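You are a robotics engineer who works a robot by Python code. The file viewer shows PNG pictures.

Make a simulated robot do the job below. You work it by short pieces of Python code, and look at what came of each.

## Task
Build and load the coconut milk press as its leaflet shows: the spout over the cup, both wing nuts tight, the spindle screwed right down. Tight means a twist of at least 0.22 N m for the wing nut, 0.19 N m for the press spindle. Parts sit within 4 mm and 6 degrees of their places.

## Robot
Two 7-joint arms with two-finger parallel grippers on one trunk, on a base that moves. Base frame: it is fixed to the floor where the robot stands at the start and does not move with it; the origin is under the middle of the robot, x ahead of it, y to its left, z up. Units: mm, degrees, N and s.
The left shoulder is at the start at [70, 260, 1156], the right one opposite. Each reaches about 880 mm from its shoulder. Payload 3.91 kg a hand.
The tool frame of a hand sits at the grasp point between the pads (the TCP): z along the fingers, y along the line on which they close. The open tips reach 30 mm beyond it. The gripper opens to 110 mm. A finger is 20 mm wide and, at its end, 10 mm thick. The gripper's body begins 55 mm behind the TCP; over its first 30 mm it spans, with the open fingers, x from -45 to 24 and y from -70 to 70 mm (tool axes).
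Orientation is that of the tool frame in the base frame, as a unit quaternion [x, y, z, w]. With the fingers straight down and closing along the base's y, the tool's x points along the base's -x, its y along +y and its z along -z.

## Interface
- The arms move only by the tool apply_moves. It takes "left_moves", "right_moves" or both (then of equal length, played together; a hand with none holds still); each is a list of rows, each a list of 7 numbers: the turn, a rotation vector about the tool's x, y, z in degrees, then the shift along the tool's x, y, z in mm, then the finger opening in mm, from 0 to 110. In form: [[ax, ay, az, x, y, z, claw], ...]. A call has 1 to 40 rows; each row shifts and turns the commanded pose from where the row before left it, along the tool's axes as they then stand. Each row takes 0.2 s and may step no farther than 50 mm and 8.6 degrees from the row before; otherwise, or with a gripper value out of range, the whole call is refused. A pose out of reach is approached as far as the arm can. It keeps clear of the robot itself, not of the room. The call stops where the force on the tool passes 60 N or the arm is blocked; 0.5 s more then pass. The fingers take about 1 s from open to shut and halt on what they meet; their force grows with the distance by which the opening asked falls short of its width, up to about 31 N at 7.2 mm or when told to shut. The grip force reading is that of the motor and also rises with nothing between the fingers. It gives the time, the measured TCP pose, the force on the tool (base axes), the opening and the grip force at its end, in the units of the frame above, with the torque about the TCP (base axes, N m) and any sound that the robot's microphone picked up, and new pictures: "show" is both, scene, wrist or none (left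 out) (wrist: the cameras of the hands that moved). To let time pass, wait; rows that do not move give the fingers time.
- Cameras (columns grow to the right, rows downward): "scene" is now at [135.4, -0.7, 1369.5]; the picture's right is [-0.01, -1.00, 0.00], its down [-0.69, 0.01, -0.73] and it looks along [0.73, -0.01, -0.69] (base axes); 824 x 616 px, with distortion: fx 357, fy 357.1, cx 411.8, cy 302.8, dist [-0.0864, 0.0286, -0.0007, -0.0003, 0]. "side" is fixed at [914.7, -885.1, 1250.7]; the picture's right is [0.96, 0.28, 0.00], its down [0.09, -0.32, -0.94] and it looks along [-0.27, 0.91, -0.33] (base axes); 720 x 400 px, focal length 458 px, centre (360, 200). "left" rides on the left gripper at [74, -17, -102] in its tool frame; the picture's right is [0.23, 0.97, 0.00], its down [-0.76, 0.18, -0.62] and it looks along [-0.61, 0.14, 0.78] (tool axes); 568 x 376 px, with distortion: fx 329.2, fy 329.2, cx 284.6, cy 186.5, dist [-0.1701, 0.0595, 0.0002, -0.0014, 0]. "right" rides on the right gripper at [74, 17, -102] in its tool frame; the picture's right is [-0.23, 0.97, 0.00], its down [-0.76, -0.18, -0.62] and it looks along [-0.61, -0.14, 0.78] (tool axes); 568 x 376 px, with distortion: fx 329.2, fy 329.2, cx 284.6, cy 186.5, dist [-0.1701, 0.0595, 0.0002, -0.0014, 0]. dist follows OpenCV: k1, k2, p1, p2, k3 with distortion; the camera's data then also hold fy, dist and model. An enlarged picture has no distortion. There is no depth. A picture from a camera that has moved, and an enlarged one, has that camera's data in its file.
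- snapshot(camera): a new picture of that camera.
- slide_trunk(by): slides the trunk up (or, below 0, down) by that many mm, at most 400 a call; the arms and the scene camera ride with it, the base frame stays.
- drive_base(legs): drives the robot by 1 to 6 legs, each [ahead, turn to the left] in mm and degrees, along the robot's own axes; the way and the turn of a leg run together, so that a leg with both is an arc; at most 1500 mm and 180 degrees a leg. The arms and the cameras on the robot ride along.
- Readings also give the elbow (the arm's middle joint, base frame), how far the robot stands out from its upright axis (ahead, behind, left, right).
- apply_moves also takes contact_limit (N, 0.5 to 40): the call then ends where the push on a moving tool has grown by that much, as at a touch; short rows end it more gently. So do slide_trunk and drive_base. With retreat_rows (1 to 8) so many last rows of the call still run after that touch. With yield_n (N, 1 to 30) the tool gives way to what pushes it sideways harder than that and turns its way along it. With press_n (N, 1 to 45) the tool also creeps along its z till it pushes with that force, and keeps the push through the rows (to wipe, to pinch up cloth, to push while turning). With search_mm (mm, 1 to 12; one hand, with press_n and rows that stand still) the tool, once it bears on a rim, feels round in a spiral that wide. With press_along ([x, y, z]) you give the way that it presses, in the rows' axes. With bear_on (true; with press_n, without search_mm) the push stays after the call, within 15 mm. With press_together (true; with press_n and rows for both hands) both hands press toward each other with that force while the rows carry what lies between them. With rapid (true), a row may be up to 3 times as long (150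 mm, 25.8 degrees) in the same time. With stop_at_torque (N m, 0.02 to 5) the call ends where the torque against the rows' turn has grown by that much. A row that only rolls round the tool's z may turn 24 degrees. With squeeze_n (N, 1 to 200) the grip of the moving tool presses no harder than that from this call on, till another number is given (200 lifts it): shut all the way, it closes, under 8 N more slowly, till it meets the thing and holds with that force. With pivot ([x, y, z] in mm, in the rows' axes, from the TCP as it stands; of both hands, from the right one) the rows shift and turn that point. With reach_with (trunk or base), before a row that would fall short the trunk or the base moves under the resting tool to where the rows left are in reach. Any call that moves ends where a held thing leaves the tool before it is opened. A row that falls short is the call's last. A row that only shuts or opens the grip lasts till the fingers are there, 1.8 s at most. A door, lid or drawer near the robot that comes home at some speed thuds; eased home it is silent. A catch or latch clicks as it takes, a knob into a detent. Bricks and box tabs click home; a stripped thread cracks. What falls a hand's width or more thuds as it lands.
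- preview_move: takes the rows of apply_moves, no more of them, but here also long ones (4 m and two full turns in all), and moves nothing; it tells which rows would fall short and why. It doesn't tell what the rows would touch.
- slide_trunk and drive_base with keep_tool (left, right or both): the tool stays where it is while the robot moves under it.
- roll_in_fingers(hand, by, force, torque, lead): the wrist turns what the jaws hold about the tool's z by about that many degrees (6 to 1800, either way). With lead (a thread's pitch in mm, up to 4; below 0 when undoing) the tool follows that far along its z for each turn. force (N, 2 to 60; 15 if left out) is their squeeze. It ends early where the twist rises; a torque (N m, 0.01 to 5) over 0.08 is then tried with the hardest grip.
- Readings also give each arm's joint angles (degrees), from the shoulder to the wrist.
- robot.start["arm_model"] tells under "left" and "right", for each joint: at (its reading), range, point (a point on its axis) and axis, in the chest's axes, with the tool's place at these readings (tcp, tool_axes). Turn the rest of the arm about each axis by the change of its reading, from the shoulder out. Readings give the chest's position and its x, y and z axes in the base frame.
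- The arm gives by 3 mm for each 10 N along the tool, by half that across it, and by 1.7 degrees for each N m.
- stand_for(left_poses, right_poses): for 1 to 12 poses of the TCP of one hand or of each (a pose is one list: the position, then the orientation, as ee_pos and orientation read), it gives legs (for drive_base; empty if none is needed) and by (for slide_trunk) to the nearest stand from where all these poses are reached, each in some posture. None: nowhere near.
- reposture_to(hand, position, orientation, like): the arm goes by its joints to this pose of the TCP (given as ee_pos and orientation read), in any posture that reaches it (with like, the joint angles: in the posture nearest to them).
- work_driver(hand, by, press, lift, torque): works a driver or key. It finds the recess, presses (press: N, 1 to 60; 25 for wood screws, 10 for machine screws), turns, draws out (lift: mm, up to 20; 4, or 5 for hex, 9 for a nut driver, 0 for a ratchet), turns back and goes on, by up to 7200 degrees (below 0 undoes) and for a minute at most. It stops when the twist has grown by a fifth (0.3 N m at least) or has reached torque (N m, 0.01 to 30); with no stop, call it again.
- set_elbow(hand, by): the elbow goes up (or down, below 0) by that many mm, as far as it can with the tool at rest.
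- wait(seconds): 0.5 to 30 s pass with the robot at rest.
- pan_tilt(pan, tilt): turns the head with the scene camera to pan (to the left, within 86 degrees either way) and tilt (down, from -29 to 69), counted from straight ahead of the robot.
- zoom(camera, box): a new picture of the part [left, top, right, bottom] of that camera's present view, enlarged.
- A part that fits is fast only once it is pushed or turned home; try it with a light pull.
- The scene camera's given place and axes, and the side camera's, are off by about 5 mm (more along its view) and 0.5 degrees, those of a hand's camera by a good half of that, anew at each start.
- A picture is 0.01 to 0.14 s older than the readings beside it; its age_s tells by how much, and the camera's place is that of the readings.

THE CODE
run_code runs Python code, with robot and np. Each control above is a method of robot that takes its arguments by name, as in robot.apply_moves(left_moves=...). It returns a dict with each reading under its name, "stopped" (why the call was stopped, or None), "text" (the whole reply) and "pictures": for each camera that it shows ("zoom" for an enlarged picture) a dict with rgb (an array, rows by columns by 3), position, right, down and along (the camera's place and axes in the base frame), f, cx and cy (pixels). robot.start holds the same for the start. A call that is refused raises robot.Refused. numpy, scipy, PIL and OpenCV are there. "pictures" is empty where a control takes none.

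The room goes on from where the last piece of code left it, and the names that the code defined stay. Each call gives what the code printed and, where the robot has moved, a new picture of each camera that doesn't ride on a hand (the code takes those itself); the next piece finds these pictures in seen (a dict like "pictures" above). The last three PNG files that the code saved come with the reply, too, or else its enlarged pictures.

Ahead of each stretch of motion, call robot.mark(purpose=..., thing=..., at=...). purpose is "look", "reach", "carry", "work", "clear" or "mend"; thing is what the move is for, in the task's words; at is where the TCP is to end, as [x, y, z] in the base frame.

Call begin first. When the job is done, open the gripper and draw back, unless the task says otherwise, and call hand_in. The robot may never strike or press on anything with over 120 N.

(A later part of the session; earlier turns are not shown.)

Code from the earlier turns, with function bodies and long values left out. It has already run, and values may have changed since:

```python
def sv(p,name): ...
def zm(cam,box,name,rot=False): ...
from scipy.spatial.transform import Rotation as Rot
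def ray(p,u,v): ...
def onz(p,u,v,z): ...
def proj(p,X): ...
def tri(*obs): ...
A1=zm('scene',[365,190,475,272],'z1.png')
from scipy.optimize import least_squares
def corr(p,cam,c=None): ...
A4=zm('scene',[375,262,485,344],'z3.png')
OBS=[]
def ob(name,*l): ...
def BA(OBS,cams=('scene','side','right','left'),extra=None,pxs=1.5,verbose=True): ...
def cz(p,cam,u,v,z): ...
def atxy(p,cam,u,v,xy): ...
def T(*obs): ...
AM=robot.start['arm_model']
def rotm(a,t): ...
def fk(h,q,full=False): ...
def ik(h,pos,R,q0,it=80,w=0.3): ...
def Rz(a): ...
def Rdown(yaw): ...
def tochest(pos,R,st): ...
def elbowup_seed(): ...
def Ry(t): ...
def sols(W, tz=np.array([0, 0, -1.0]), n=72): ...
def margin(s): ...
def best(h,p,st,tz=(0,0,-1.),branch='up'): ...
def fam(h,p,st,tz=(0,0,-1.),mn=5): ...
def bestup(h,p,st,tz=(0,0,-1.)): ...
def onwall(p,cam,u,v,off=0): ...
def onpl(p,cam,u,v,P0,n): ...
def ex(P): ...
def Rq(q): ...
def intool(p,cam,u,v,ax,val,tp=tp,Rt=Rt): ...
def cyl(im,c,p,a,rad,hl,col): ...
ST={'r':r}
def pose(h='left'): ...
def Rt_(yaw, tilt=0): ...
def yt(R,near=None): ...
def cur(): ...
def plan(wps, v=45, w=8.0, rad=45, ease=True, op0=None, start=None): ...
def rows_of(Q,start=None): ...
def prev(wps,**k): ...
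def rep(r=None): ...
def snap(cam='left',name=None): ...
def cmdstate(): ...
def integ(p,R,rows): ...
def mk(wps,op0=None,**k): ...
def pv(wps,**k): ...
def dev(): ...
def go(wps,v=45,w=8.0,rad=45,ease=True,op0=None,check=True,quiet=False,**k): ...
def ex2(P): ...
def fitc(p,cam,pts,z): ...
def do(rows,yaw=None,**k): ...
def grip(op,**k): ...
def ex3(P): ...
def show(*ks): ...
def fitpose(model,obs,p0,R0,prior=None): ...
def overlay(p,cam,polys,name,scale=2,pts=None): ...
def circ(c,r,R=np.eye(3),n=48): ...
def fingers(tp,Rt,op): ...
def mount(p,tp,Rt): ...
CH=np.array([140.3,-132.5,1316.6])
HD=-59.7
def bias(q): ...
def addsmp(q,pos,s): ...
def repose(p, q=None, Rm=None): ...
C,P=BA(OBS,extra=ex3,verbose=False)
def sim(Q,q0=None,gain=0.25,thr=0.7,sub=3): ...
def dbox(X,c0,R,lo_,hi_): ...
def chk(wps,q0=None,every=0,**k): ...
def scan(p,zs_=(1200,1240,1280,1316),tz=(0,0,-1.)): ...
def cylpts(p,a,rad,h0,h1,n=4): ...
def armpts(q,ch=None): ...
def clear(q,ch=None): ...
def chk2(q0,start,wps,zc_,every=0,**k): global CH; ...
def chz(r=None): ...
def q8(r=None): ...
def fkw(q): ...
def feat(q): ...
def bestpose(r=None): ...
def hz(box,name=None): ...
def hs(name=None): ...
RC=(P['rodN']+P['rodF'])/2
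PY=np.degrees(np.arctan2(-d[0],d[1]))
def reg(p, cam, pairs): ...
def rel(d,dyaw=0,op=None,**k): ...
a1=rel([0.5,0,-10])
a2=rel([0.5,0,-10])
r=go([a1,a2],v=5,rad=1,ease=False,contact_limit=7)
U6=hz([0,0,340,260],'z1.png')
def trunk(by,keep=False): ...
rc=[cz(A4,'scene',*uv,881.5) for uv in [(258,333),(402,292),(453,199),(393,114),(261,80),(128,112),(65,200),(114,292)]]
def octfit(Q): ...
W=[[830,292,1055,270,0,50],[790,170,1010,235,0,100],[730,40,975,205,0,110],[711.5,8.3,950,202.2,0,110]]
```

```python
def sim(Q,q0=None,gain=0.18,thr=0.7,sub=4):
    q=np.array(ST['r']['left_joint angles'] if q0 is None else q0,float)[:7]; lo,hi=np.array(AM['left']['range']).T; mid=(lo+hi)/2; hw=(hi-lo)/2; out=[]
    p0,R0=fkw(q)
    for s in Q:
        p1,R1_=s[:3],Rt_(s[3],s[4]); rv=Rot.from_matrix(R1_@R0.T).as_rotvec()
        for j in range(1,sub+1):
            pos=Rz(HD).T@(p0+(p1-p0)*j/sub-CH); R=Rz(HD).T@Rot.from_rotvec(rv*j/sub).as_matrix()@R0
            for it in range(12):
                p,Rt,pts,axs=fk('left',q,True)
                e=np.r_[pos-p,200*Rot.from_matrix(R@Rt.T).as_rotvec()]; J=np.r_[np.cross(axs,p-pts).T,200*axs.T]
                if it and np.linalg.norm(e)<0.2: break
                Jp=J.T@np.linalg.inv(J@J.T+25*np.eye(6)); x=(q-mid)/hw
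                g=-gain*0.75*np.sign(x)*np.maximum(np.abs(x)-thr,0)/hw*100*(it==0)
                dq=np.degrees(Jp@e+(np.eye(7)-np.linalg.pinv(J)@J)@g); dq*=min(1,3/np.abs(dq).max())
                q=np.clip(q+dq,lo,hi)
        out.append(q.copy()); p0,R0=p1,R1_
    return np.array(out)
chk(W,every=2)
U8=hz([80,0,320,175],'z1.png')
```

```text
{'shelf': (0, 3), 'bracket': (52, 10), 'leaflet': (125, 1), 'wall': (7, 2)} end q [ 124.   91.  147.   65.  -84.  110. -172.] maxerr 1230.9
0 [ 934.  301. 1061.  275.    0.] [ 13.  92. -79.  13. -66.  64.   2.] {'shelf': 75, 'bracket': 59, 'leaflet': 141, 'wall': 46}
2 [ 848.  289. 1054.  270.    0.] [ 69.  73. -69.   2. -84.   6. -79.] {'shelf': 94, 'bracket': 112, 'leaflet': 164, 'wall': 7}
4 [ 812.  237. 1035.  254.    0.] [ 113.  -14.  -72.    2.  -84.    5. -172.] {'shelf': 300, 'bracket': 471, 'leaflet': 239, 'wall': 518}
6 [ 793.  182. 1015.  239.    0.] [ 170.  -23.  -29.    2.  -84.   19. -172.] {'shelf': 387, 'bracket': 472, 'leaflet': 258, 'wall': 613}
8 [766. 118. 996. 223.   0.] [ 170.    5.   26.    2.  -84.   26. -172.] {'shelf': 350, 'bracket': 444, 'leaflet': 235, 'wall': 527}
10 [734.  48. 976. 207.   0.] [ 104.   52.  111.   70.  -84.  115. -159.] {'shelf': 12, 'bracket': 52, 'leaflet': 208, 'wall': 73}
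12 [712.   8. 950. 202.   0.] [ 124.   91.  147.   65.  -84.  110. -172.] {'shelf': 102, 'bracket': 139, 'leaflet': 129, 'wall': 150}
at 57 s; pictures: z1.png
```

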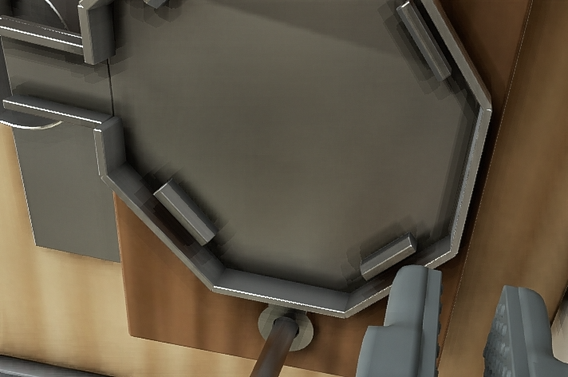

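```python
def sim(Q,q0=None,gain=0.18,thr=0.7,sub=4):
    q=np.array(ST['r']['left_joint angles'] if q0 is None else q0,float)[:7]; lo,hi=np.array(AM['left']['range']).T.copy(); lo[3]=13; mid=(lo+hi)/2; hw=(hi-lo)/2; out=[]
    p0,R0=fkw(q)
    for s in Q:
        p1,R1_=s[:3],Rt_(s[3],s[4]); rv=Rot.from_matrix(R1_@R0.T).as_rotvec()
        for j in range(1,sub+1):
            pos=Rz(HD).T@(p0+(p1-p0)*j/sub-CH); R=Rz(HD).T@Rot.from_rotvec(rv*j/sub).as_matrix()@R0
            for it in range(12):
                p,Rt,pts,axs=fk('left',q,True)
                e=np.r_[pos-p,200*Rot.from_matrix(R@Rt.T).as_rotvec()]; J=np.r_[np.cross(axs,p-pts).T,200*axs.T]
                if it and np.linalg.norm(e)<0.2: break
                x=(q-mid)/hw; g=-gain*0.75*np.sign(x)*np.maximum(np.abs(x)-thr,0)/hw*100*(it==0); free=np.ones(7)
                for _ in range(3):
                    Jf=J*free; Jp=Jf.T@np.linalg.inv(Jf@Jf.T+25*np.eye(6))
                    dq=np.degrees(Jp@e+free*((np.eye(7)-np.linalg.pinv(Jf)@Jf)@g)); dq*=min(1,3/max(np.abs(dq).max(),1e-9))
                    bad=((q<=lo+.01)&(dq<0))|((q>=hi-.01)&(dq>0))
                    if not bad.any(): break
                    free[bad]=0
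                q=np.clip(q+dq,lo,hi)
        out.append(q.copy()); p0,R0=p1,R1_
    return np.array(out)
chk(W,every=2)
ztop=944.8
x=octfit([cz(U8,'left',*uv,ztop) for uv in [(491,109),(456,257),(345,318),(213,290),(101,177)]])
x=octfit([cz(U6,'left',*uv,ztop) for uv in [(448,165),(414,293),(43,228)]])
print(RC,PY,cz(U8,'left',286,328,929))
```

```text
{'shelf': (66, 1), 'bracket': (59, 0), 'leaflet': (112, 12), 'wall': (46, 0)} end q [  73.  109. -107.  127.  -60.  -14.    5.] maxerr 69.9
0 [ 934.  301. 1061.  275.    0.] [ 13.  92. -79.  13. -66.  63.   2.] {'shelf': 75, 'bracket': 59, 'leaflet': 141, 'wall': 46}
2 [ 848.  289. 1054.  270.    0.] [  80.   94. -140.   13.  -84.   60.  -23.] {'shelf': 82, 'bracket': 90, 'leaflet': 135, 'wall': 74}
4 [ 812.  237. 1035.  254.    0.] [  61.   91. -129.   16.  -84.   69.  -35.] {'shelf': 84, 'bracket': 83, 'leaflet': 135, 'wall': 59}
6 [ 793.  182. 1015.  239.    0.] [ 80. 125. -98.  98. -74.   3.   1.] {'shelf': 99, 'bracket': 101, 'leaflet': 158, 'wall': 195}
8 [766. 118. 996. 223.   0.] [  77.  123. -100.  112.  -67.   -1.    1.] {'shelf': 119, 'bracket': 129, 'leaflet': 150, 'wall': 223}
10 [734.  48. 976. 207.   0.] [  74.  116. -103.  123.  -64.   -8.    1.] {'shelf': 121, 'bracket': 163, 'leaflet': 120, 'wall': 256}
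12 [712.   8. 950. 202.   0.] [  73.  109. -107.  127.  -60.  -14.    5.] {'shelf': 92, 'bracket': 134, 'leaflet': 112, 'wall': 272}
oct c [897.6 297.7] flat normal 6.00 apothem 63.42 rms 0.36
oct c [896.8 297.6] flat normal 6.56 apothem 64.94 rms 0.26
[ 897.7  298.4 1100.6] 6.115837110983096 [906.6 213.1 929. ]
at 57 s; pictures: none, as the robot has not moved
```

```python
TC=np.array([897.6,297.8]); 
robot.mark(purpose='reach',thing='cage floor (red slotted base)',at=[711.4,8.3,903])
W=[[830,292,1055,270,0,50],[790,170,1010,235,0,100],[725,35,970,204,0,110],[711.4,8.3,945,202.1,0,110]]
r=go(W); print(bestpose()[0],clear(r['left_joint angles']))
V1=hz([120,0,470,235],'z1.png')
```

```text
stop: None | tcp [710.3   7.9 945.6] yaw 202.26 tilt -0.27 roll 0.18 open 109.6 grip 0.1 F [0.5, 0.3, 0.1] M [0.02, 0.01, -0.02]
   q [47.5, 107.2, -93.1, 126.6, -46.2, -14.0, 5.1] elbow [690.2, 177.4, 1373.2] chest z 1319.1 t 61.5
   >> left joints allow a turn about the tool's z of: [170.0, -160.0]
   meas-cmd [-1.1 -0.4  0.6] [-0.27, 0.18, 0.16] right [156.0, -520.0, 1364.3]
[710.    8.2 945.3] {'shelf': np.float64(59.53475073563372), 'bracket': np.float64(107.60320651852193), 'leaflet': np.float64(110.9302897028947), 'wall': np.float64(273.4065174404729)}
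at 61 s; pictures: scene, side, z1.png
```

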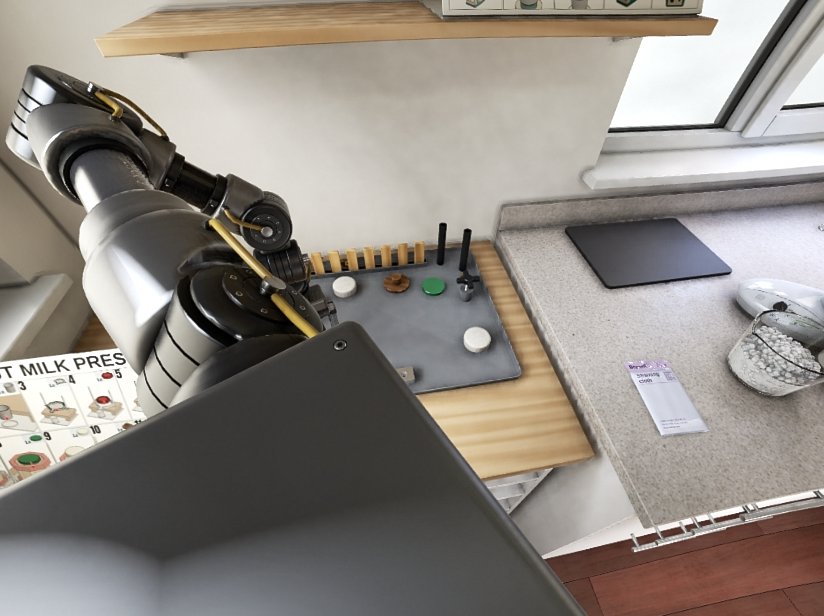

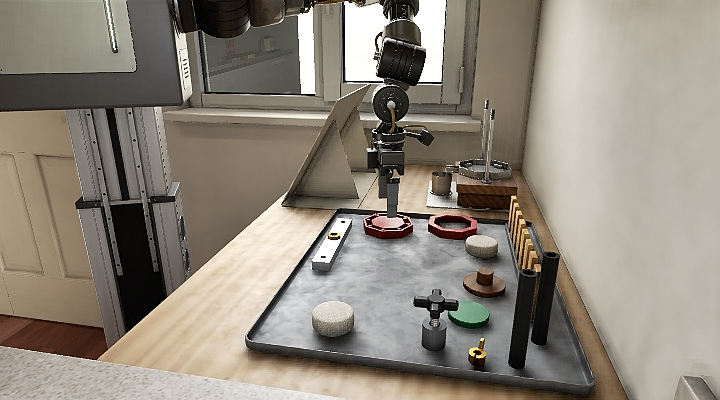

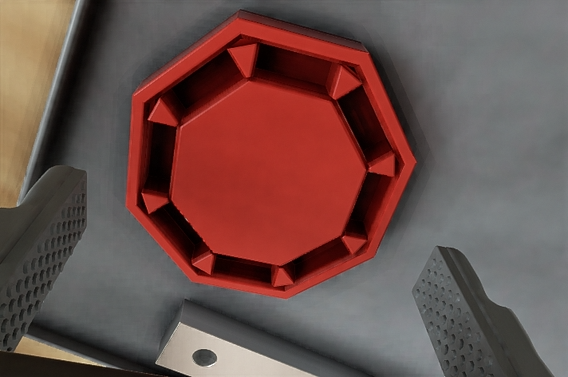

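```python
V2=hz([235,10,385,110],'z1.png'); V3=hz([185,90,375,200],'z2.png')
z0=881.5
x=octfit([cz(V1,'left',*uv,z0) for uv in [(240,17),(369,52),(416,162),(373,257),(287,298),(193,282),(126,205),(132,96)]])
xi=octfit([cz(V1,'left',*uv,z0) for uv in [(249,80),(334,101),(367,171),(339,235),(281,265),(214,252),(170,197),(180,126)]])
print(cz(V1,'left',204.5,357.5,881.3),P['barHL'])
V4=zm('side',[350,195,430,245],'z3.png')
```

```text
oct c [712.5   8.2] flat normal 22.20 apothem 50.91 rms 0.33
oct c [712.5   8.3] flat normal 21.58 apothem 34.27 rms 0.32
[619.6 -20.3 881.3] [619.4 -19.1 881.2]
at 61 s; pictures: z1.png, z2.png, z3.png
```

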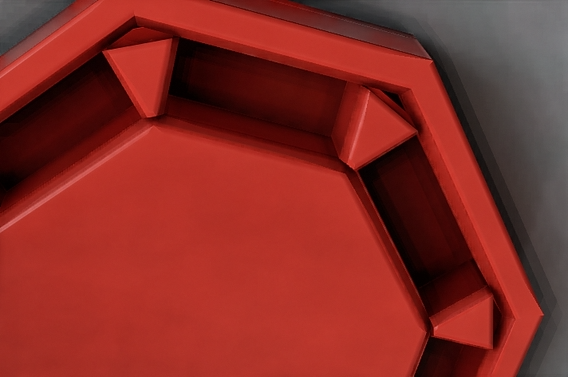

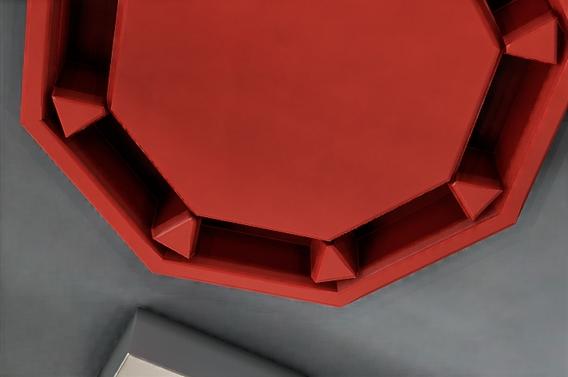

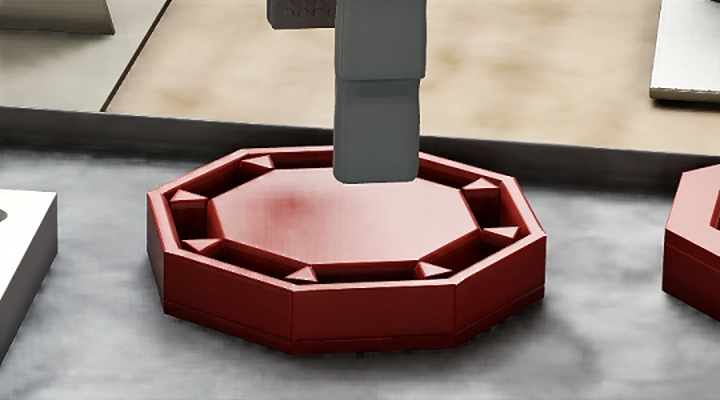

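```python
rf=lambda X:Rz(22.2).T@(X-[712.5,8.2,0])
for n,uv in dict(wA_out=(178,39),wA_in=(166,117),wA_bot_out=(171,93),wB_out=(369,89),wB_in=(351,167),wB_bot_out=(347,83),wB_bot_in=(331,137),wallin1=(134,17),wallin2=(413,88),boss1=(153,123),boss2=(345,170),floor1=(168,95),floor2=(330,137)).items(): print(n,rf(cz(V2,'left',*uv,881.5)), rf(cz(V2,'left',*uv,866)))
c1=cz(V1,'left',416,162,881.5)
for uv in [(547,236),(456,285),(294,288),(166,257),(147,194),(243,149)]: print(uv,cz(V4,'side',*uv,881.5))
Xc=np.array([712.5,8.2,0])+Rz(22.2)@[-21.08,-50.9,0]
print(Xc,[atxy(V4,'side',*uv,Xc) for uv in [(294,288),(294,340),(294,355)]])
r=go([[712.6,8.3,915,202.1,0,110],[712.6,8.3,903,202.1,0,110]],v=15,rad=3); print(bestpose()[0])
```

```text
wA_out [ 45.6  13.2 881.5] [ 42.7  12.7 866. ]
wA_in [ 35.6  12.7 881.5] [ 31.8  12.1 866. ]
wA_bot_out [ 38.8  12.7 881.5] [ 35.3  12.1 866. ]
wB_out [ 45.5 -13.8 881.5] [ 42.7 -16.8 866. ]
wB_in [ 35.2 -14.6 881.5] [ 31.3 -17.8 866. ]
wB_bot_out [ 45.6 -10.6 881.5] [ 42.7 -13.3 866. ]
wB_bot_in [ 38.4 -10.6 881.5] [ 34.8 -13.4 866. ]
wallin1 [ 46.8  19.5 881.5] [ 44.   19.5 866. ]
wallin2 [ 47.1 -19.6 881.5] [ 44.3 -23.2 866. ]
boss1 [ 34.4  14.3 881.5] [ 30.5  13.8 866. ]
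boss2 [ 34.6 -13.9 881.5] [ 30.7 -17.  866. ]
floor1 [ 38.5  13.  881.5] [ 34.9  12.5 866. ]
floor2 [ 38.4 -10.4 881.5] [ 34.8 -13.2 866. ]
(547, 236) [767.3   7.5 881.5]
(456, 285) [750.7 -31.5 881.5]
(294, 288) [711.2 -44.7 881.5]
(166, 257) [674.  -33.8 881.5]
(147, 194) [656.9   7.7 881.5]
(243, 149) [673.5  48.  881.5]
[712.2 -46.9   0. ] [array([711.8, -47. , 882.5]), array([711.9, -47. , 868. ]), array([712. , -47. , 863.8])]
stop: None | tcp [709.5   8.7 904.1] yaw 202.26 tilt -0.27 roll 0.18 open 109.6 grip 0.0 F [-0.2, 0.1, 1.1] M [0.0, 0.02, -0.01]
   q [45.5, 102.3, -98.9, 121.7, -38.4, -16.4, 2.5] elbow [703.1, 158.7, 1354.4] chest z 1319.1 t 62.8
   >> left joints allow a turn about the tool's z of: [170.0, -170.0]
   meas-cmd [-3.1  0.4  1.1] [-0.27, 0.18, 0.16] right [156.2, -520.3, 1364.2]
[711.    9.  904.1]
at 63 s; pictures: scene, side
```

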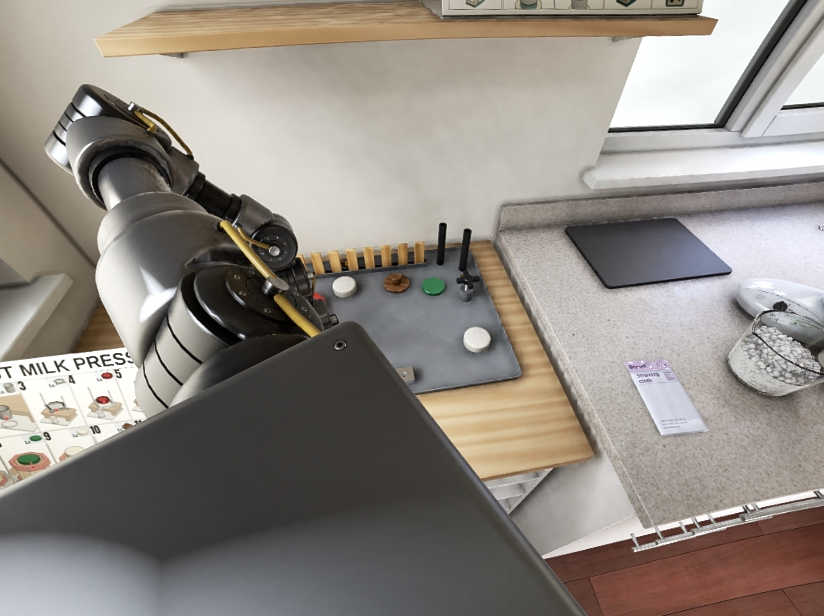

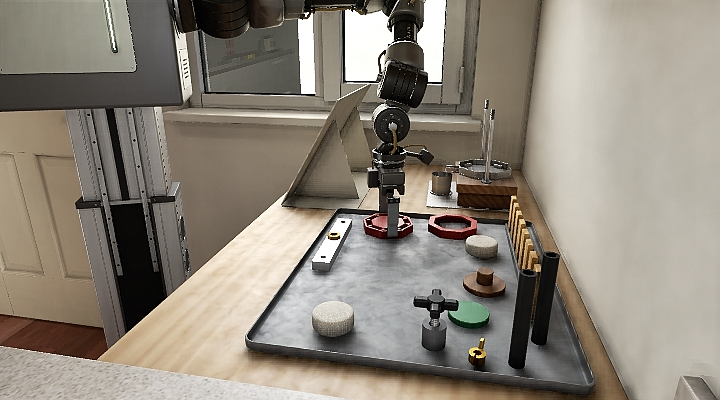

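```python
grip(0,squeeze_n=200)
V5=hz([90,30,490,270],'z1.png')
robot.mark(purpose='carry',thing='cage floor (red slotted base)',at=[897,298,976])
W=[[714,10,955,202,0,0],[760,200,1000,188,0,0],[790,285,1005,186,0,0],[896,297.8,1003,186,0,0]]
print(pv(W,rad=[25,50,35]))
r=go(W,rad=[25,50,35]); print(bestpose()[0],clear(r['left_joint angles']))
V6=hz([60,0,510,270],'z2.png'); V7=zm('side',[440,130,530,190],'z3.png')
```

```text
stop: None | tcp [711.4   9.7 905.3] yaw 202.26 tilt -0.11 roll -0.02 open 101.4 grip 30.9 F [0.0, 0.5, 0.4] M [0.09, 0.0, -0.01]
   q [45.4, 102.4, -98.6, 121.8, -38.9, -16.3, 2.6] elbow [703.1, 158.7, 1354.4] chest z 1319.1 t 63.9
   >> left joints allow a turn about the tool's z of: [170.0, -170.0]
11 rows: every row is in reach
stop: None | tcp [ 894.3  297.6 1000.9] yaw 186.42 tilt -0.21 roll -0.36 open 101.4 grip 30.6 F [0.3, 0.4, -0.4] M [0.0, -0.02, -0.02]
   q [43.2, 107.8, -109.7, 57.2, -33.8, 41.7, -54.4] elbow [683.1, 182.7, 1374.4] chest z 1317.0 t 66.7
   >> left joints allow a turn about the tool's z of: [190.0, -270.0]
   meas-cmd [-1.7 -0.2 -2.1] [0.33, 0.25, 0.42] right [156.1, -520.2, 1364.3]
[ 894.7  298.1 1001.8] {'shelf': np.float64(61.78657310268543), 'bracket': np.float64(90.22464708167905), 'leaflet': np.float64(174.1482910053618), 'wall': np.float64(83.72914586662594)}
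at 67 s; pictures: scene, side, z1.png, z2.png, z3.png
```

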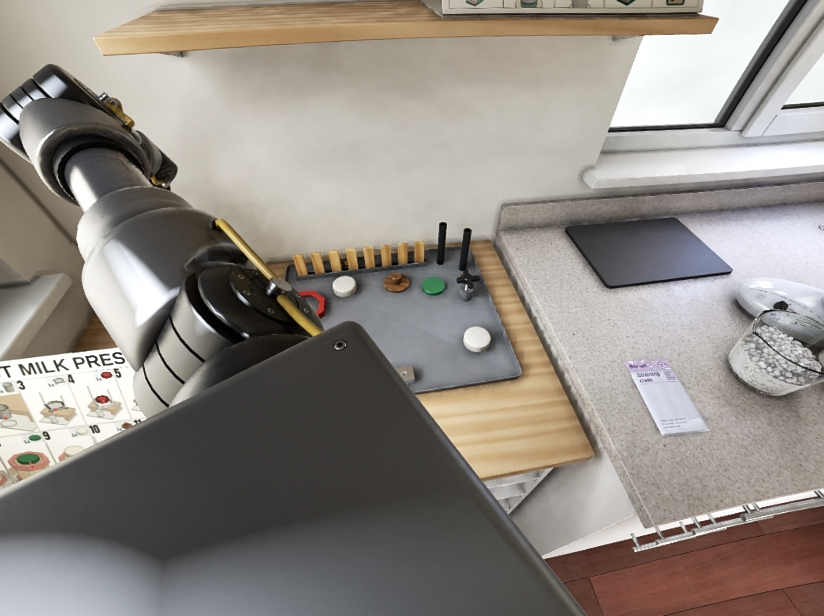

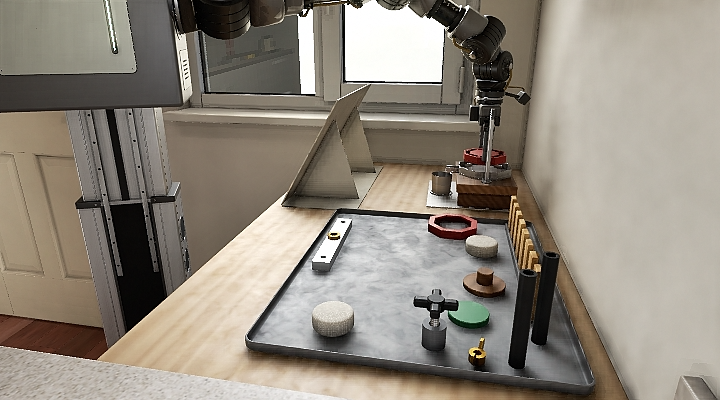

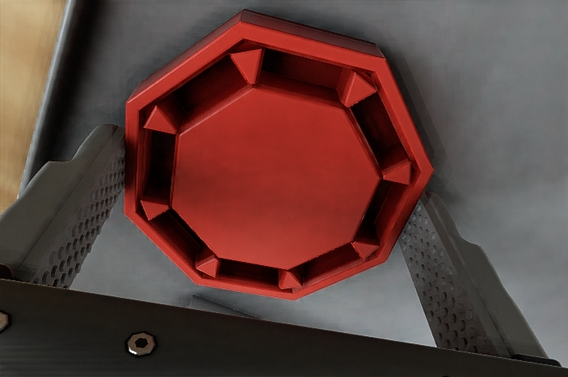

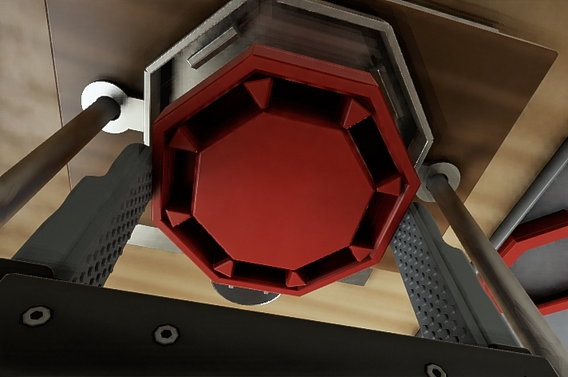

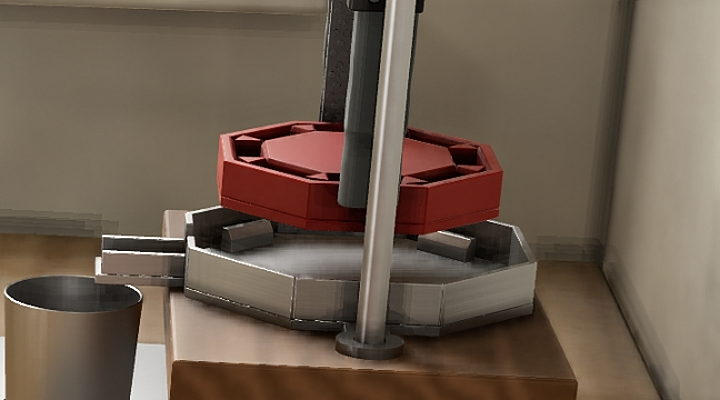

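```python
def octm(a,z=0): return {k:(a/np.cos(np.pi/8)*np.cos(np.radians(22.5+45*k)),a/np.cos(np.pi/8)*np.sin(np.radians(22.5+45*k)),z) for k in range(8)}
def L(cam,p,d): return [(k,cam,p,*uv) for k,uv in d.items()]
ot=L('left',V6,{1:(145,69),7:(390,24),6:(433,140)})+L('side',V7,{4:(186,250),5:(294,277),6:(443,285),7:(537,262),0:(519,228),3:(186,214)})
p1,R1_=fitpose(octm(63.5),ot,np.r_[TC,945],Rz(6.0),prior=[9,9,9,.1,.1,3])
orr=L('left',V6,{0:(253,54),7:(378,84),6:(421,181),5:(381,260),4:(300,296),3:(215,281),2:(153,219),1:(152,121)})+L('side',V7,{3:(219,135),4:(223,162),5:(309,181),6:(428,184),7:(504,170),0:(490,145),2:(297,122)})
p2,R2_=fitpose(octm(50.9),orr,np.r_[TC,978],Rz(6.0))
bp=bestpose(); print(p1,p2,p2-p1,bp[1].T@(p2-bp[0]))
```

```text
res mm [0.4, 0.4, 0.45, 1.32, 0.61, 0.32, 0.77, 0.63, 0.07] delta [-0.25, 0.42, -0.39, -0.05, -0.05, 0.14]
  res mm [0.68, 0.56, 0.53, 1.08, 0.52, 0.23, 0.43, 0.78, 0.63, 0.9, 0.69, 0.83, 0.22, 0.15, 1.31] delta [-1.8, 0.44, 0.1, -0.22, -0.07, 0.47]
[897.3 298.2 944.6] [895.8 298.2 978.1] [-1.5  0.  33.5] [ 1.2  0.1 24. ]
at 67 s; pictures: none, as the robot has not moved
```

```python
r=go([rel([1.5,0,-8],-0.3),rel([1.5,0,-26],-0.3)],v=4,rad=2,ease=False,contact_limit=3); print(bestpose()[0])
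V7=zm('side',[450,140,525,190],'z3.png'); V6=hz([60,0,510,270],'z2.png')
```

```text
stop: None | tcp [895.6 299.1 976.4] yaw 185.96 tilt -0.11 roll -0.12 open 101.4 grip 31.3 F [-0.1, -0.1, -1.8] M [0.01, 0.01, 0.04]
   q [47.8, 105.0, -117.1, 55.0, -29.7, 41.8, -52.5] elbow [693.1, 179.0, 1353.9] chest z 1317.0 t 68.7
   >> left joints allow a turn about the tool's z of: [180.0, -280.0]
   meas-cmd [-1.9  1.3 -0.6] [0.11, 0.12, 0.26] right [156.9, -518.5, 1364.6]
[895.8 298.9 976.2]
at 69 s; pictures: scene, side, z3.png, z2.png
```

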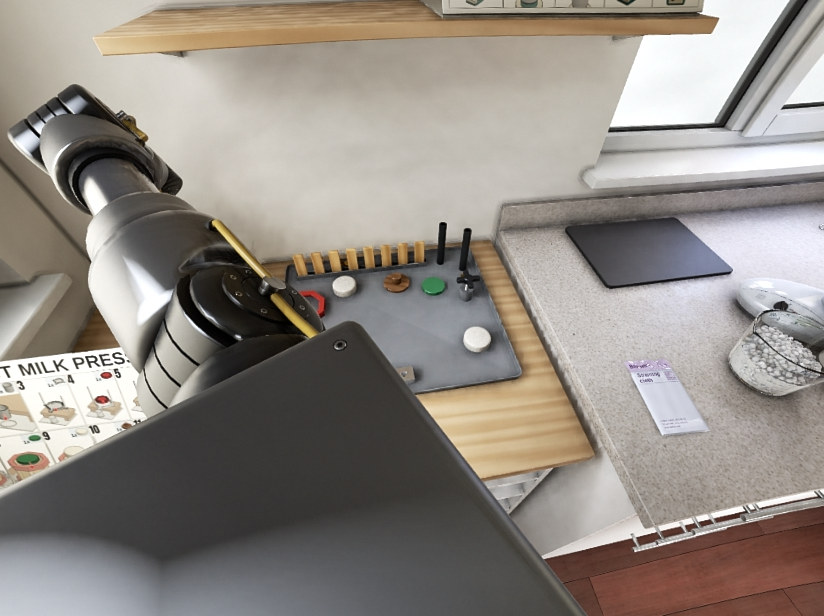

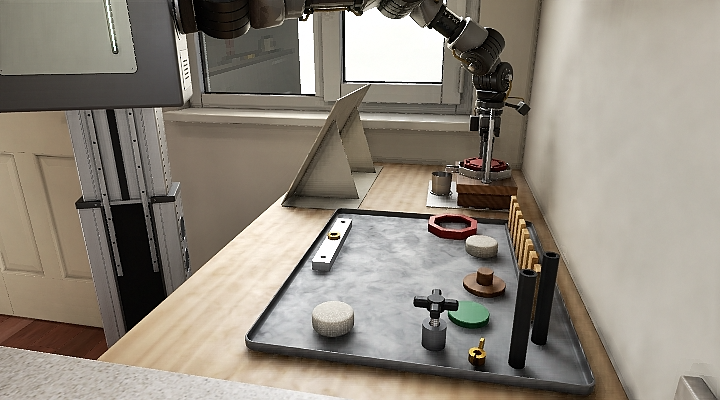

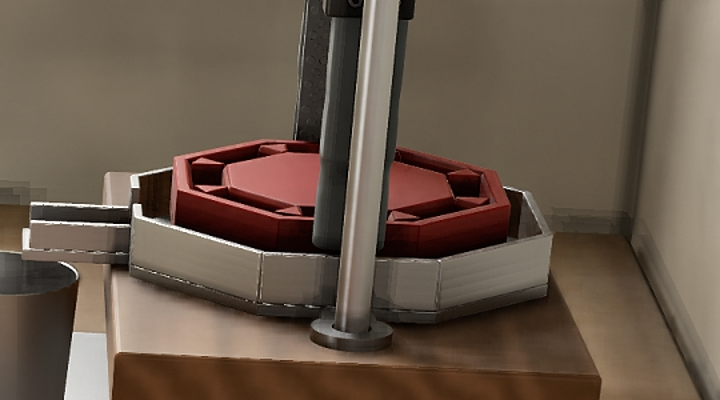

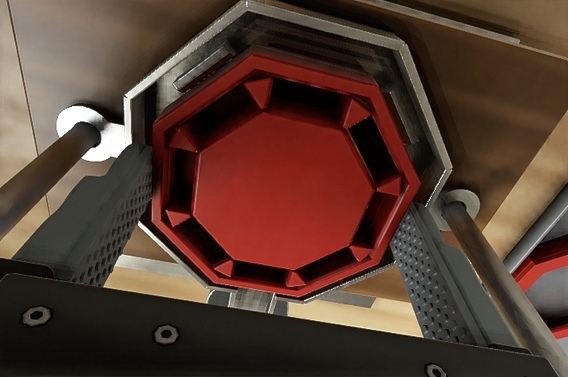

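```python
robot.mark(purpose='clear',thing='cage floor (red slotted base)',at=[896,298,1030])
grip(108)
V7=zm('side',[450,140,525,190],'z3.png'); V6=hz([100,20,470,260],'z2.png')
```

```text
stop: None | tcp [895.7 299.3 976.4] yaw 185.96 tilt -0.11 roll -0.12 open 108.4 grip 0.0 F [-0.1, 0.8, 0.5] M [0.02, -0.02, 0.02]
   q [48.0, 104.9, -117.3, 54.8, -29.5, 42.0, -52.4] elbow [690.0, 178.6, 1355.6] chest z 1317.1 t 69.2
   >> left joints allow a turn about the tool's z of: [180.0, -280.0]
at 69 s; pictures: scene, side, z3.png, z2.png
```

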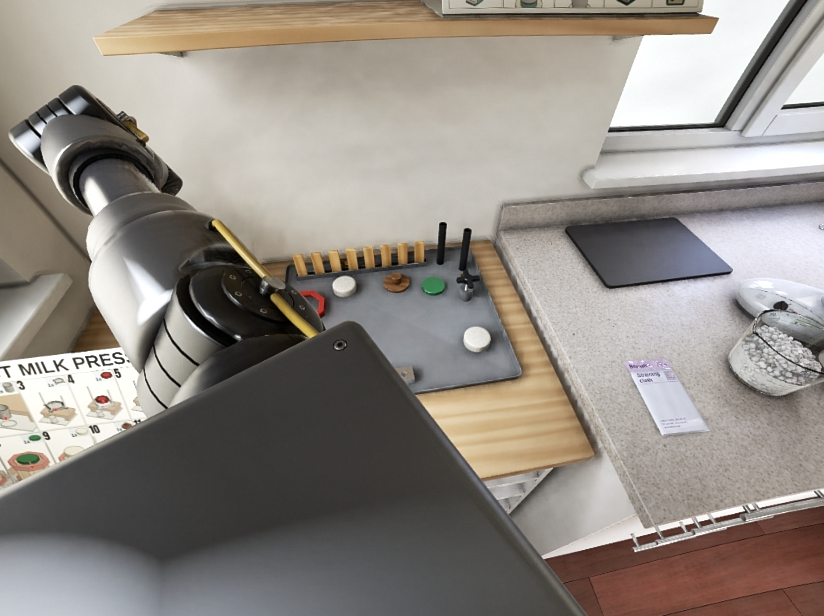

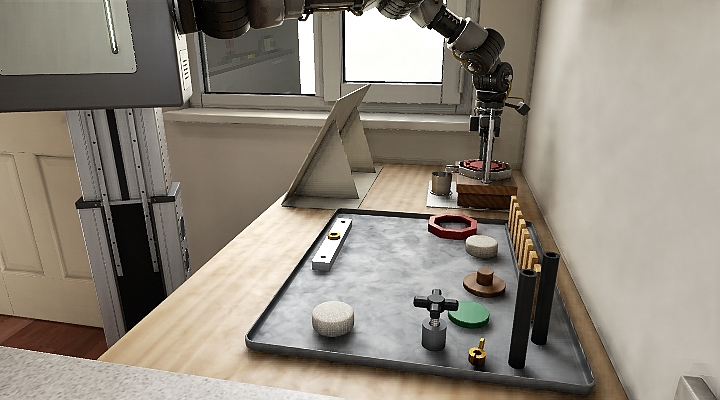

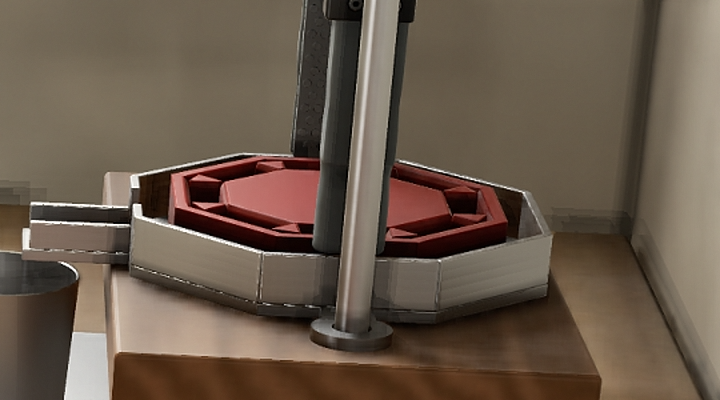

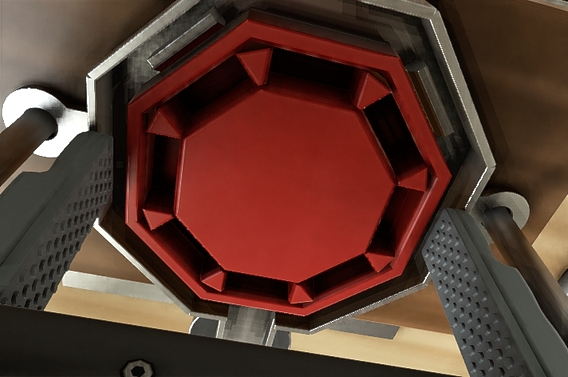

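```python
orr=L('left',V6,{0:(249,19),7:(400,57),6:(451,174),5:(401,275),4:(301,316),3:(199,298),2:(125,225),1:(127,103)})+L('side',V7,{3:(170,174),4:(175,209),5:(279,235),6:(418,238),7:(508,220),0:(492,188),2:(258,158)})
pred,Rred=fitpose(octm(50.9),orr,np.r_[TC,947.5],Rz(6.0)); print(pred)
ot=L('left',V6,{1:(86,75),6:(496,165),4:(309,334),3:(190,313)})+L('side',V7,{4:(132,218),5:(260,253),6:(441,260),7:(553,235),0:(531,194),3:(132,176)})
print(fitpose(octm(63.5),ot,np.r_[TC,945],Rz(6.0),prior=[9,9,9,.1,.1,3])[0])
D=snap('side'); Zc=zm('side',[490,80,550,125],'z1.png')
bp=bestpose()
overlay(Zc,'side',[np.array([bp[0]+bp[1]@[x,-17,z] for x,z in [(50,-85),(110,-85),(110,-135),(50,-135),(50,-85)]])],'z1.png',1)
zs0=945.0
S_=[]
for p_,l in ((A1,[((144,112),(217,110)),((275,107),(347,105)),((405,102),(479,100)),((534,96),(609,94)),((664,91),(738,89))]),):
    for a,b in l: S_.append((cz(p_,'scene',*a,zs0-1)+cz(p_,'scene',*b,zs0-1))/2); print(S_[-1],np.linalg.norm(cz(p_,'scene',*a,zs0)-cz(p_,'scene',*b,zs0)))
print(P['stave0'],P['stave7'])
ZS=zm('scene',[320,232,435,280],'z2.png')
```

```text
res mm [0.88, 0.42, 0.81, 0.31, 1.19, 0.56, 1.13, 0.37, 0.49, 0.79, 0.64, 0.76, 0.26, 0.19, 0.52] delta [-0.21, 0.47, -0.23, -0.49, -0.07, 0.11]
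[897.4 298.3 947.3]
  res mm [0.44, 0.45, 0.68, 1.1, 1.11, 0.73, 0.66, 0.6, 0.58, 0.26] delta [0.02, -0.56, -0.09, -0.09, -0.01, 0.15]
[897.6 297.2 944.9]
[966.9  60.4 944. ] 24.798934002132352
[970.3  15.9 944. ] 24.587940695823345
[973.7 -29.  944. ] 25.400924969277508
[977.9 -73.7 944. ] 25.89154755960606
[ 981.3 -118.7  944. ] 25.682387052912002
[965.   60.6 945.4] [ 990.5 -252.4  945.5]
at 69 s; pictures: z1.png, z2.png
```

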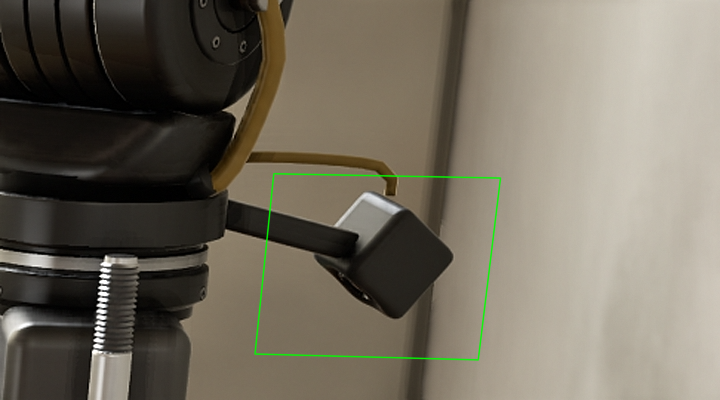

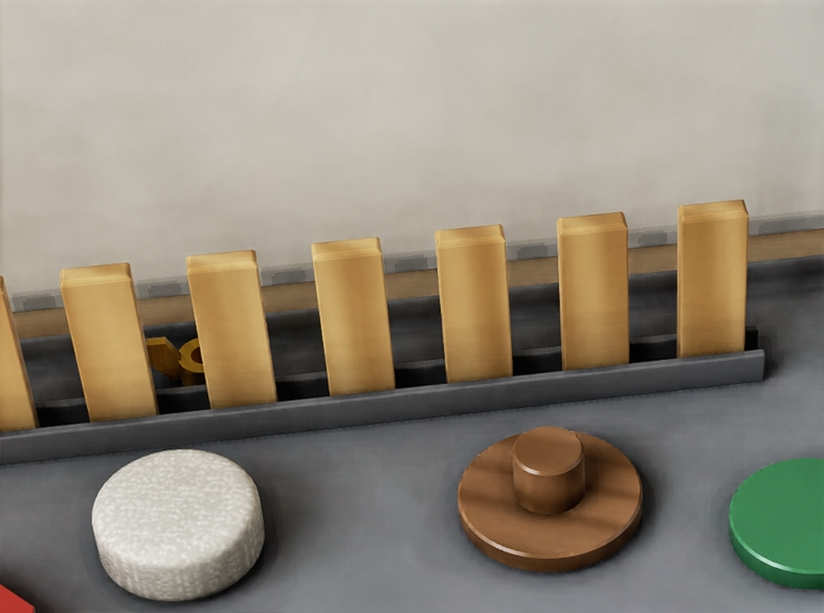

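```python
RED=np.array([897.4,298.2,947.3]); RY=6.1
SP=[np.array([965.3,60.6,945.4])+(np.array([990.8,-252.6,945.4])-[965.3,60.6,945.4])*i/7 for i in range(8)]
SY=274.65
robot.mark(purpose='reach',thing='stave 1',at=[965.3,60.6,962])
W=[[899,298,1058,225,0,40],[955,272,1060,268,0,24],[962,165,1056,SY,0,22],[965.3,60.6,1010,SY,0,22],[965.3,60.6,985,SY,0,22]]
print(pv(W+[[965.3,60.6,962,SY,0,22]],rad=[25,25,30,20,5])); chk(W,rad=[25,25,30,20])
r=go(W,rad=[25,25,30,20]); print(bestpose()[0],clear(r['left_joint angles']))
X1=hz([200,50,380,230],'z1.png')
```

```text
18 rows: every row is in reach
{'shelf': (27, 12), 'bracket': (25, 11), 'leaflet': (152, 16), 'wall': (28, 11)} end q [ 18.  91. -40.  57. -72.  13.  32.] maxerr 0.2
stop: None | tcp [964.9  61.8 985.6] yaw 274.94 tilt -0.39 roll -0.26 open 22.3 grip 0.0 F [-0.3, 0.0, 0.0] M [0.01, -0.01, 0.03]
   q [23.2, 90.7, -44.8, 55.6, -72.4, 12.9, 31.7] elbow [741.3, 106.1, 1314.9] chest z 1321.9 t 73.2
   >> left joints allow a turn about the tool's z of: [280.0, -140.0]
   meas-cmd [-0.4  1.2  0.6] [-0.41, 0.23, 0.29] right [156.7, -518.4, 1364.6]
[964.8  61.5 984.8] {'shelf': np.float64(63.28762358386873), 'bracket': np.float64(101.35733140871233), 'leaflet': np.float64(150.44418296844), 'wall': np.float64(34.299300559210074)}
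at 73 s; pictures: scene, side, z1.png
```

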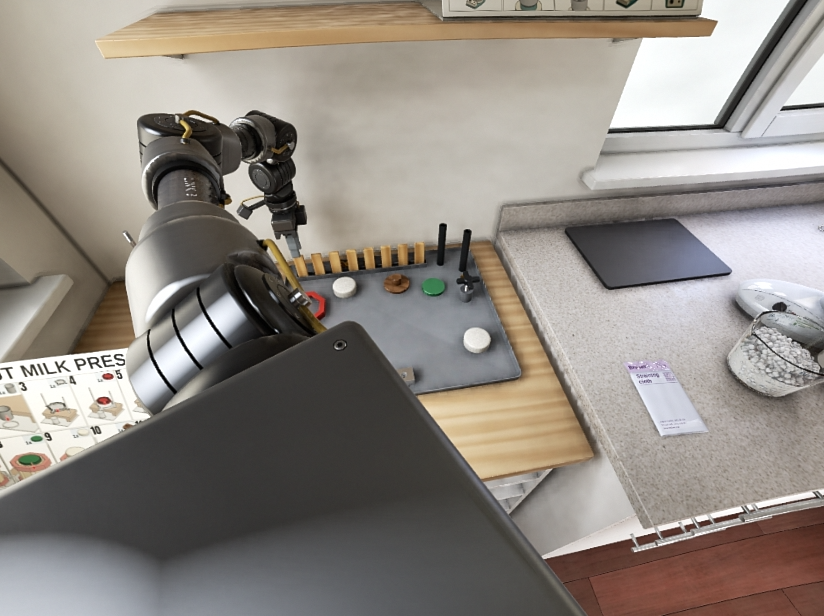

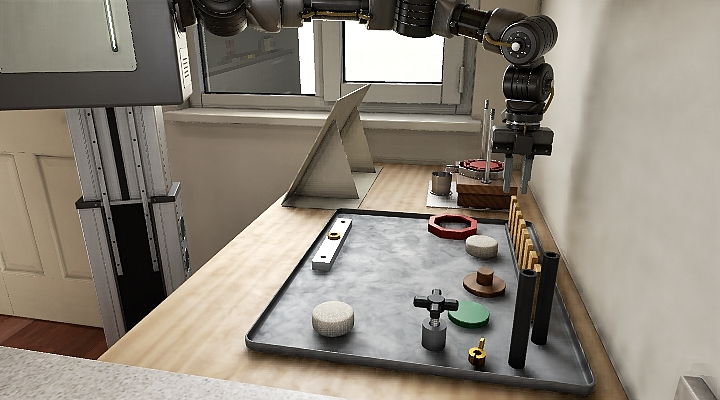

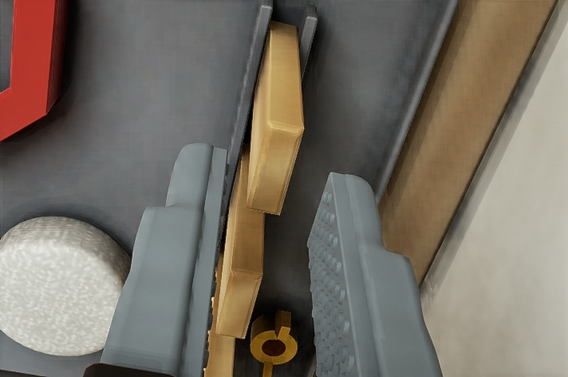

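```python
def boxl(c,R,hx,hy,z0,z1):
    K=[(1,1),(1,-1),(-1,-1),(-1,1),(1,1)]
    return [np.array([c+R@[a*hx,b*hy,z] for a,b in K]) for z in (z0,z1)]
X2=hz([255,85,325,170],'z2.png')
Ls=boxl(SP[0],Rz(SY),12.5,4,-1.5,-82)+boxl(SP[1],Rz(SY),12.5,4,-1.5,-82)[:1]
overlay(X1,'left',Ls,'z1.png',2)
for uv in [(267,121),(304,127),(281,214),(246,208)]: print(Rz(SY).T@(cz(X1,'left',*uv,944)-SP[0]))
print('nut2',cz(X1,'left',273,347,872))
X3=hz([255,195,315,250],'z3.png')
```

```text
[-14.6  -4.5  -1.4]
[-15.2   4.3  -1.4]
[ 9.4  4.8 -1.4]
[ 9.8 -4.3 -1.4]
nut2 [1005.1  -60.3  872. ]
at 73 s; pictures: z2.png, z1.png, z3.png
```

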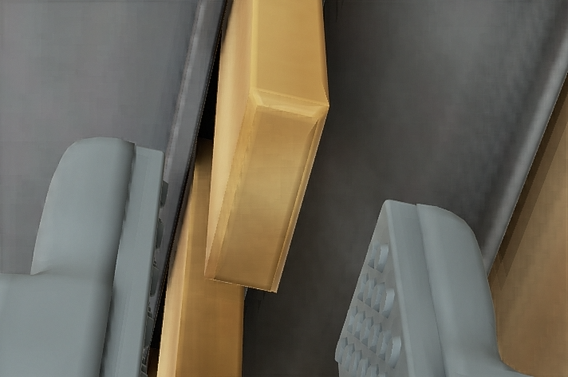

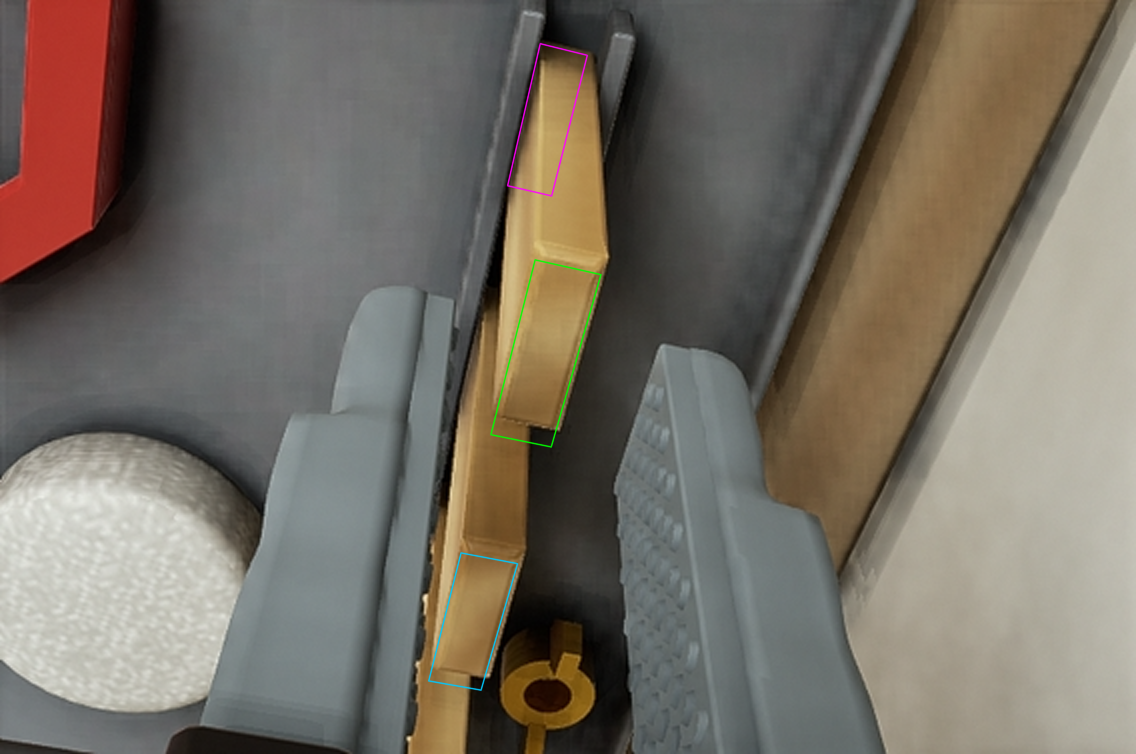

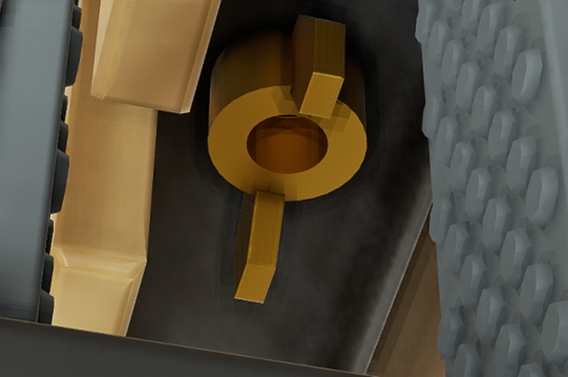

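```python
X4=zm('side',[490,180,545,222],'z1.png'); X5=zm('scene',[285,238,345,283],'z2.png')
```

```text
at 73 s; pictures: z1.png, z2.png
```

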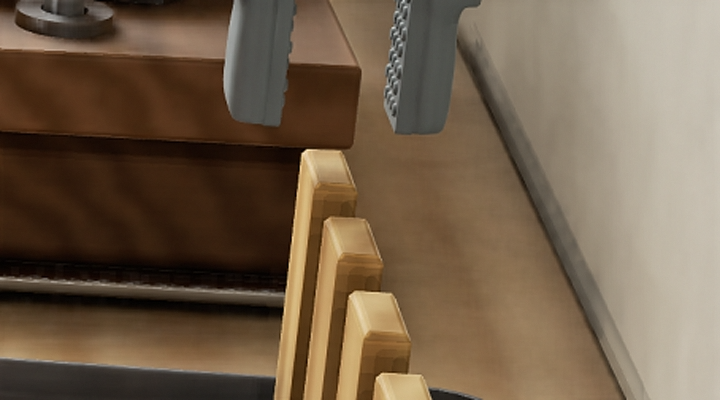

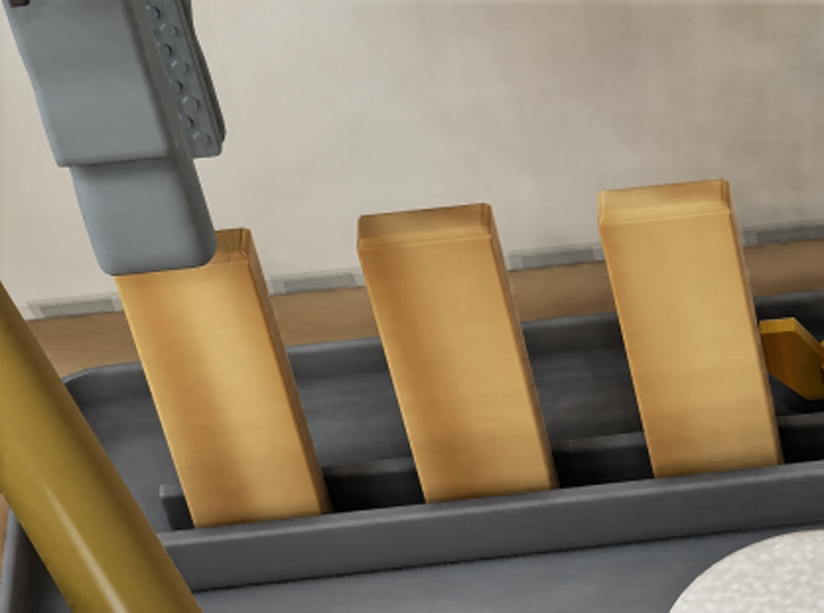

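```python
def quadc(pts):
    a,b,c,d=[np.r_[p,1.] for p in pts]; x=np.cross(np.cross(a,c),np.cross(b,d)); return x[:2]/x[2]
u0=quadc([(259,104),(322,113),(272,287),(212,277)]); u1=quadc([(233,276.5),(260.5,280),(244.5,338.5),(218.5,336)])
print(T(('left',X2,*u0),('side',X4,328,166)),T(('left',X1,*u1),('side',X4,349,234),('scene',X5,425,222)),T(('side',X4,349,234),('scene',X5,425,222)),T(('side',X4,378,313),('scene',X5,663,197)))
ob('s0',('left',X2,*u0),('side',X4,328,166)); ob('s1',('left',X1,*u1),('side',X4,349,234),('scene',X5,425,222)); ob('s2',('side',X4,378,313),('scene',X5,663,197))
# shared points from the pictures over the press
for k,uv in {0:(249,19),7:(400,57),6:(451,174),5:(401,275),4:(301,316),3:(199,298)}.items(): ob('rd%d'%k,('left',V6,*uv))
for k,uv in {3:(170,174),4:(175,209),5:(279,235),6:(418,238),7:(508,220),0:(492,188)}.items(): ob('rd%d'%k,('side',V7,*uv))
ob('barHL',('left',V1,204.5,357.5))
for k,uv in {0:(240,17),7:(369,52),6:(416,162),5:(373,257),4:(287,298),3:(193,282),2:(126,205),1:(132,96)}.items(): ob('ro%d'%k,('left',V1,*uv))
for k,uv in {4:(258,333),5:(402,292),6:(453,199),7:(393,114),0:(261,80),1:(128,112),2:(65,200),3:(114,292)}.items(): ob('ro%d'%((k+7)%8),('scene',A4,*uv))
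print([(k,T(*[(c,p,u,v) for n,c,p,u,v in OBS if n=='ro%d'%k])) for k in range(8)])
```

```text
(array([965.8,  62.2, 942.5]), array([0.1, 0.1])) (array([969.6,  15.8, 943. ]), array([0.7, 0.6, 0.7])) (array([969.1,  14.9, 943.7]), array([0.2, 0.2])) (array([973.6, -29.3, 943. ]), array([0.4, 0.4]))
[(0, (array([752. ,  46.8, 880.9]), array([0.2, 0.2]))), (1, (array([712.1,  63.4, 880.9]), array([0.1, 0.1]))), (2, (array([673.6,  47.8, 880.6]), array([0.3, 0.3]))), (3, (array([656.7,   8.3, 881.1]), array([0.5, 0.5]))), (4, (array([673.1, -30.8, 880.8]), array([0.3, 0.3]))), (5, (array([711.6, -46.7, 881.3]), array([0.2, 0.2]))), (6, (array([750.9, -31.1, 880.7]), array([0.1, 0.1]))), (7, (array([767.7,   7.8, 880.4]), array([0., 0.])))]
at 73 s; pictures: none, as the robot has not moved
```

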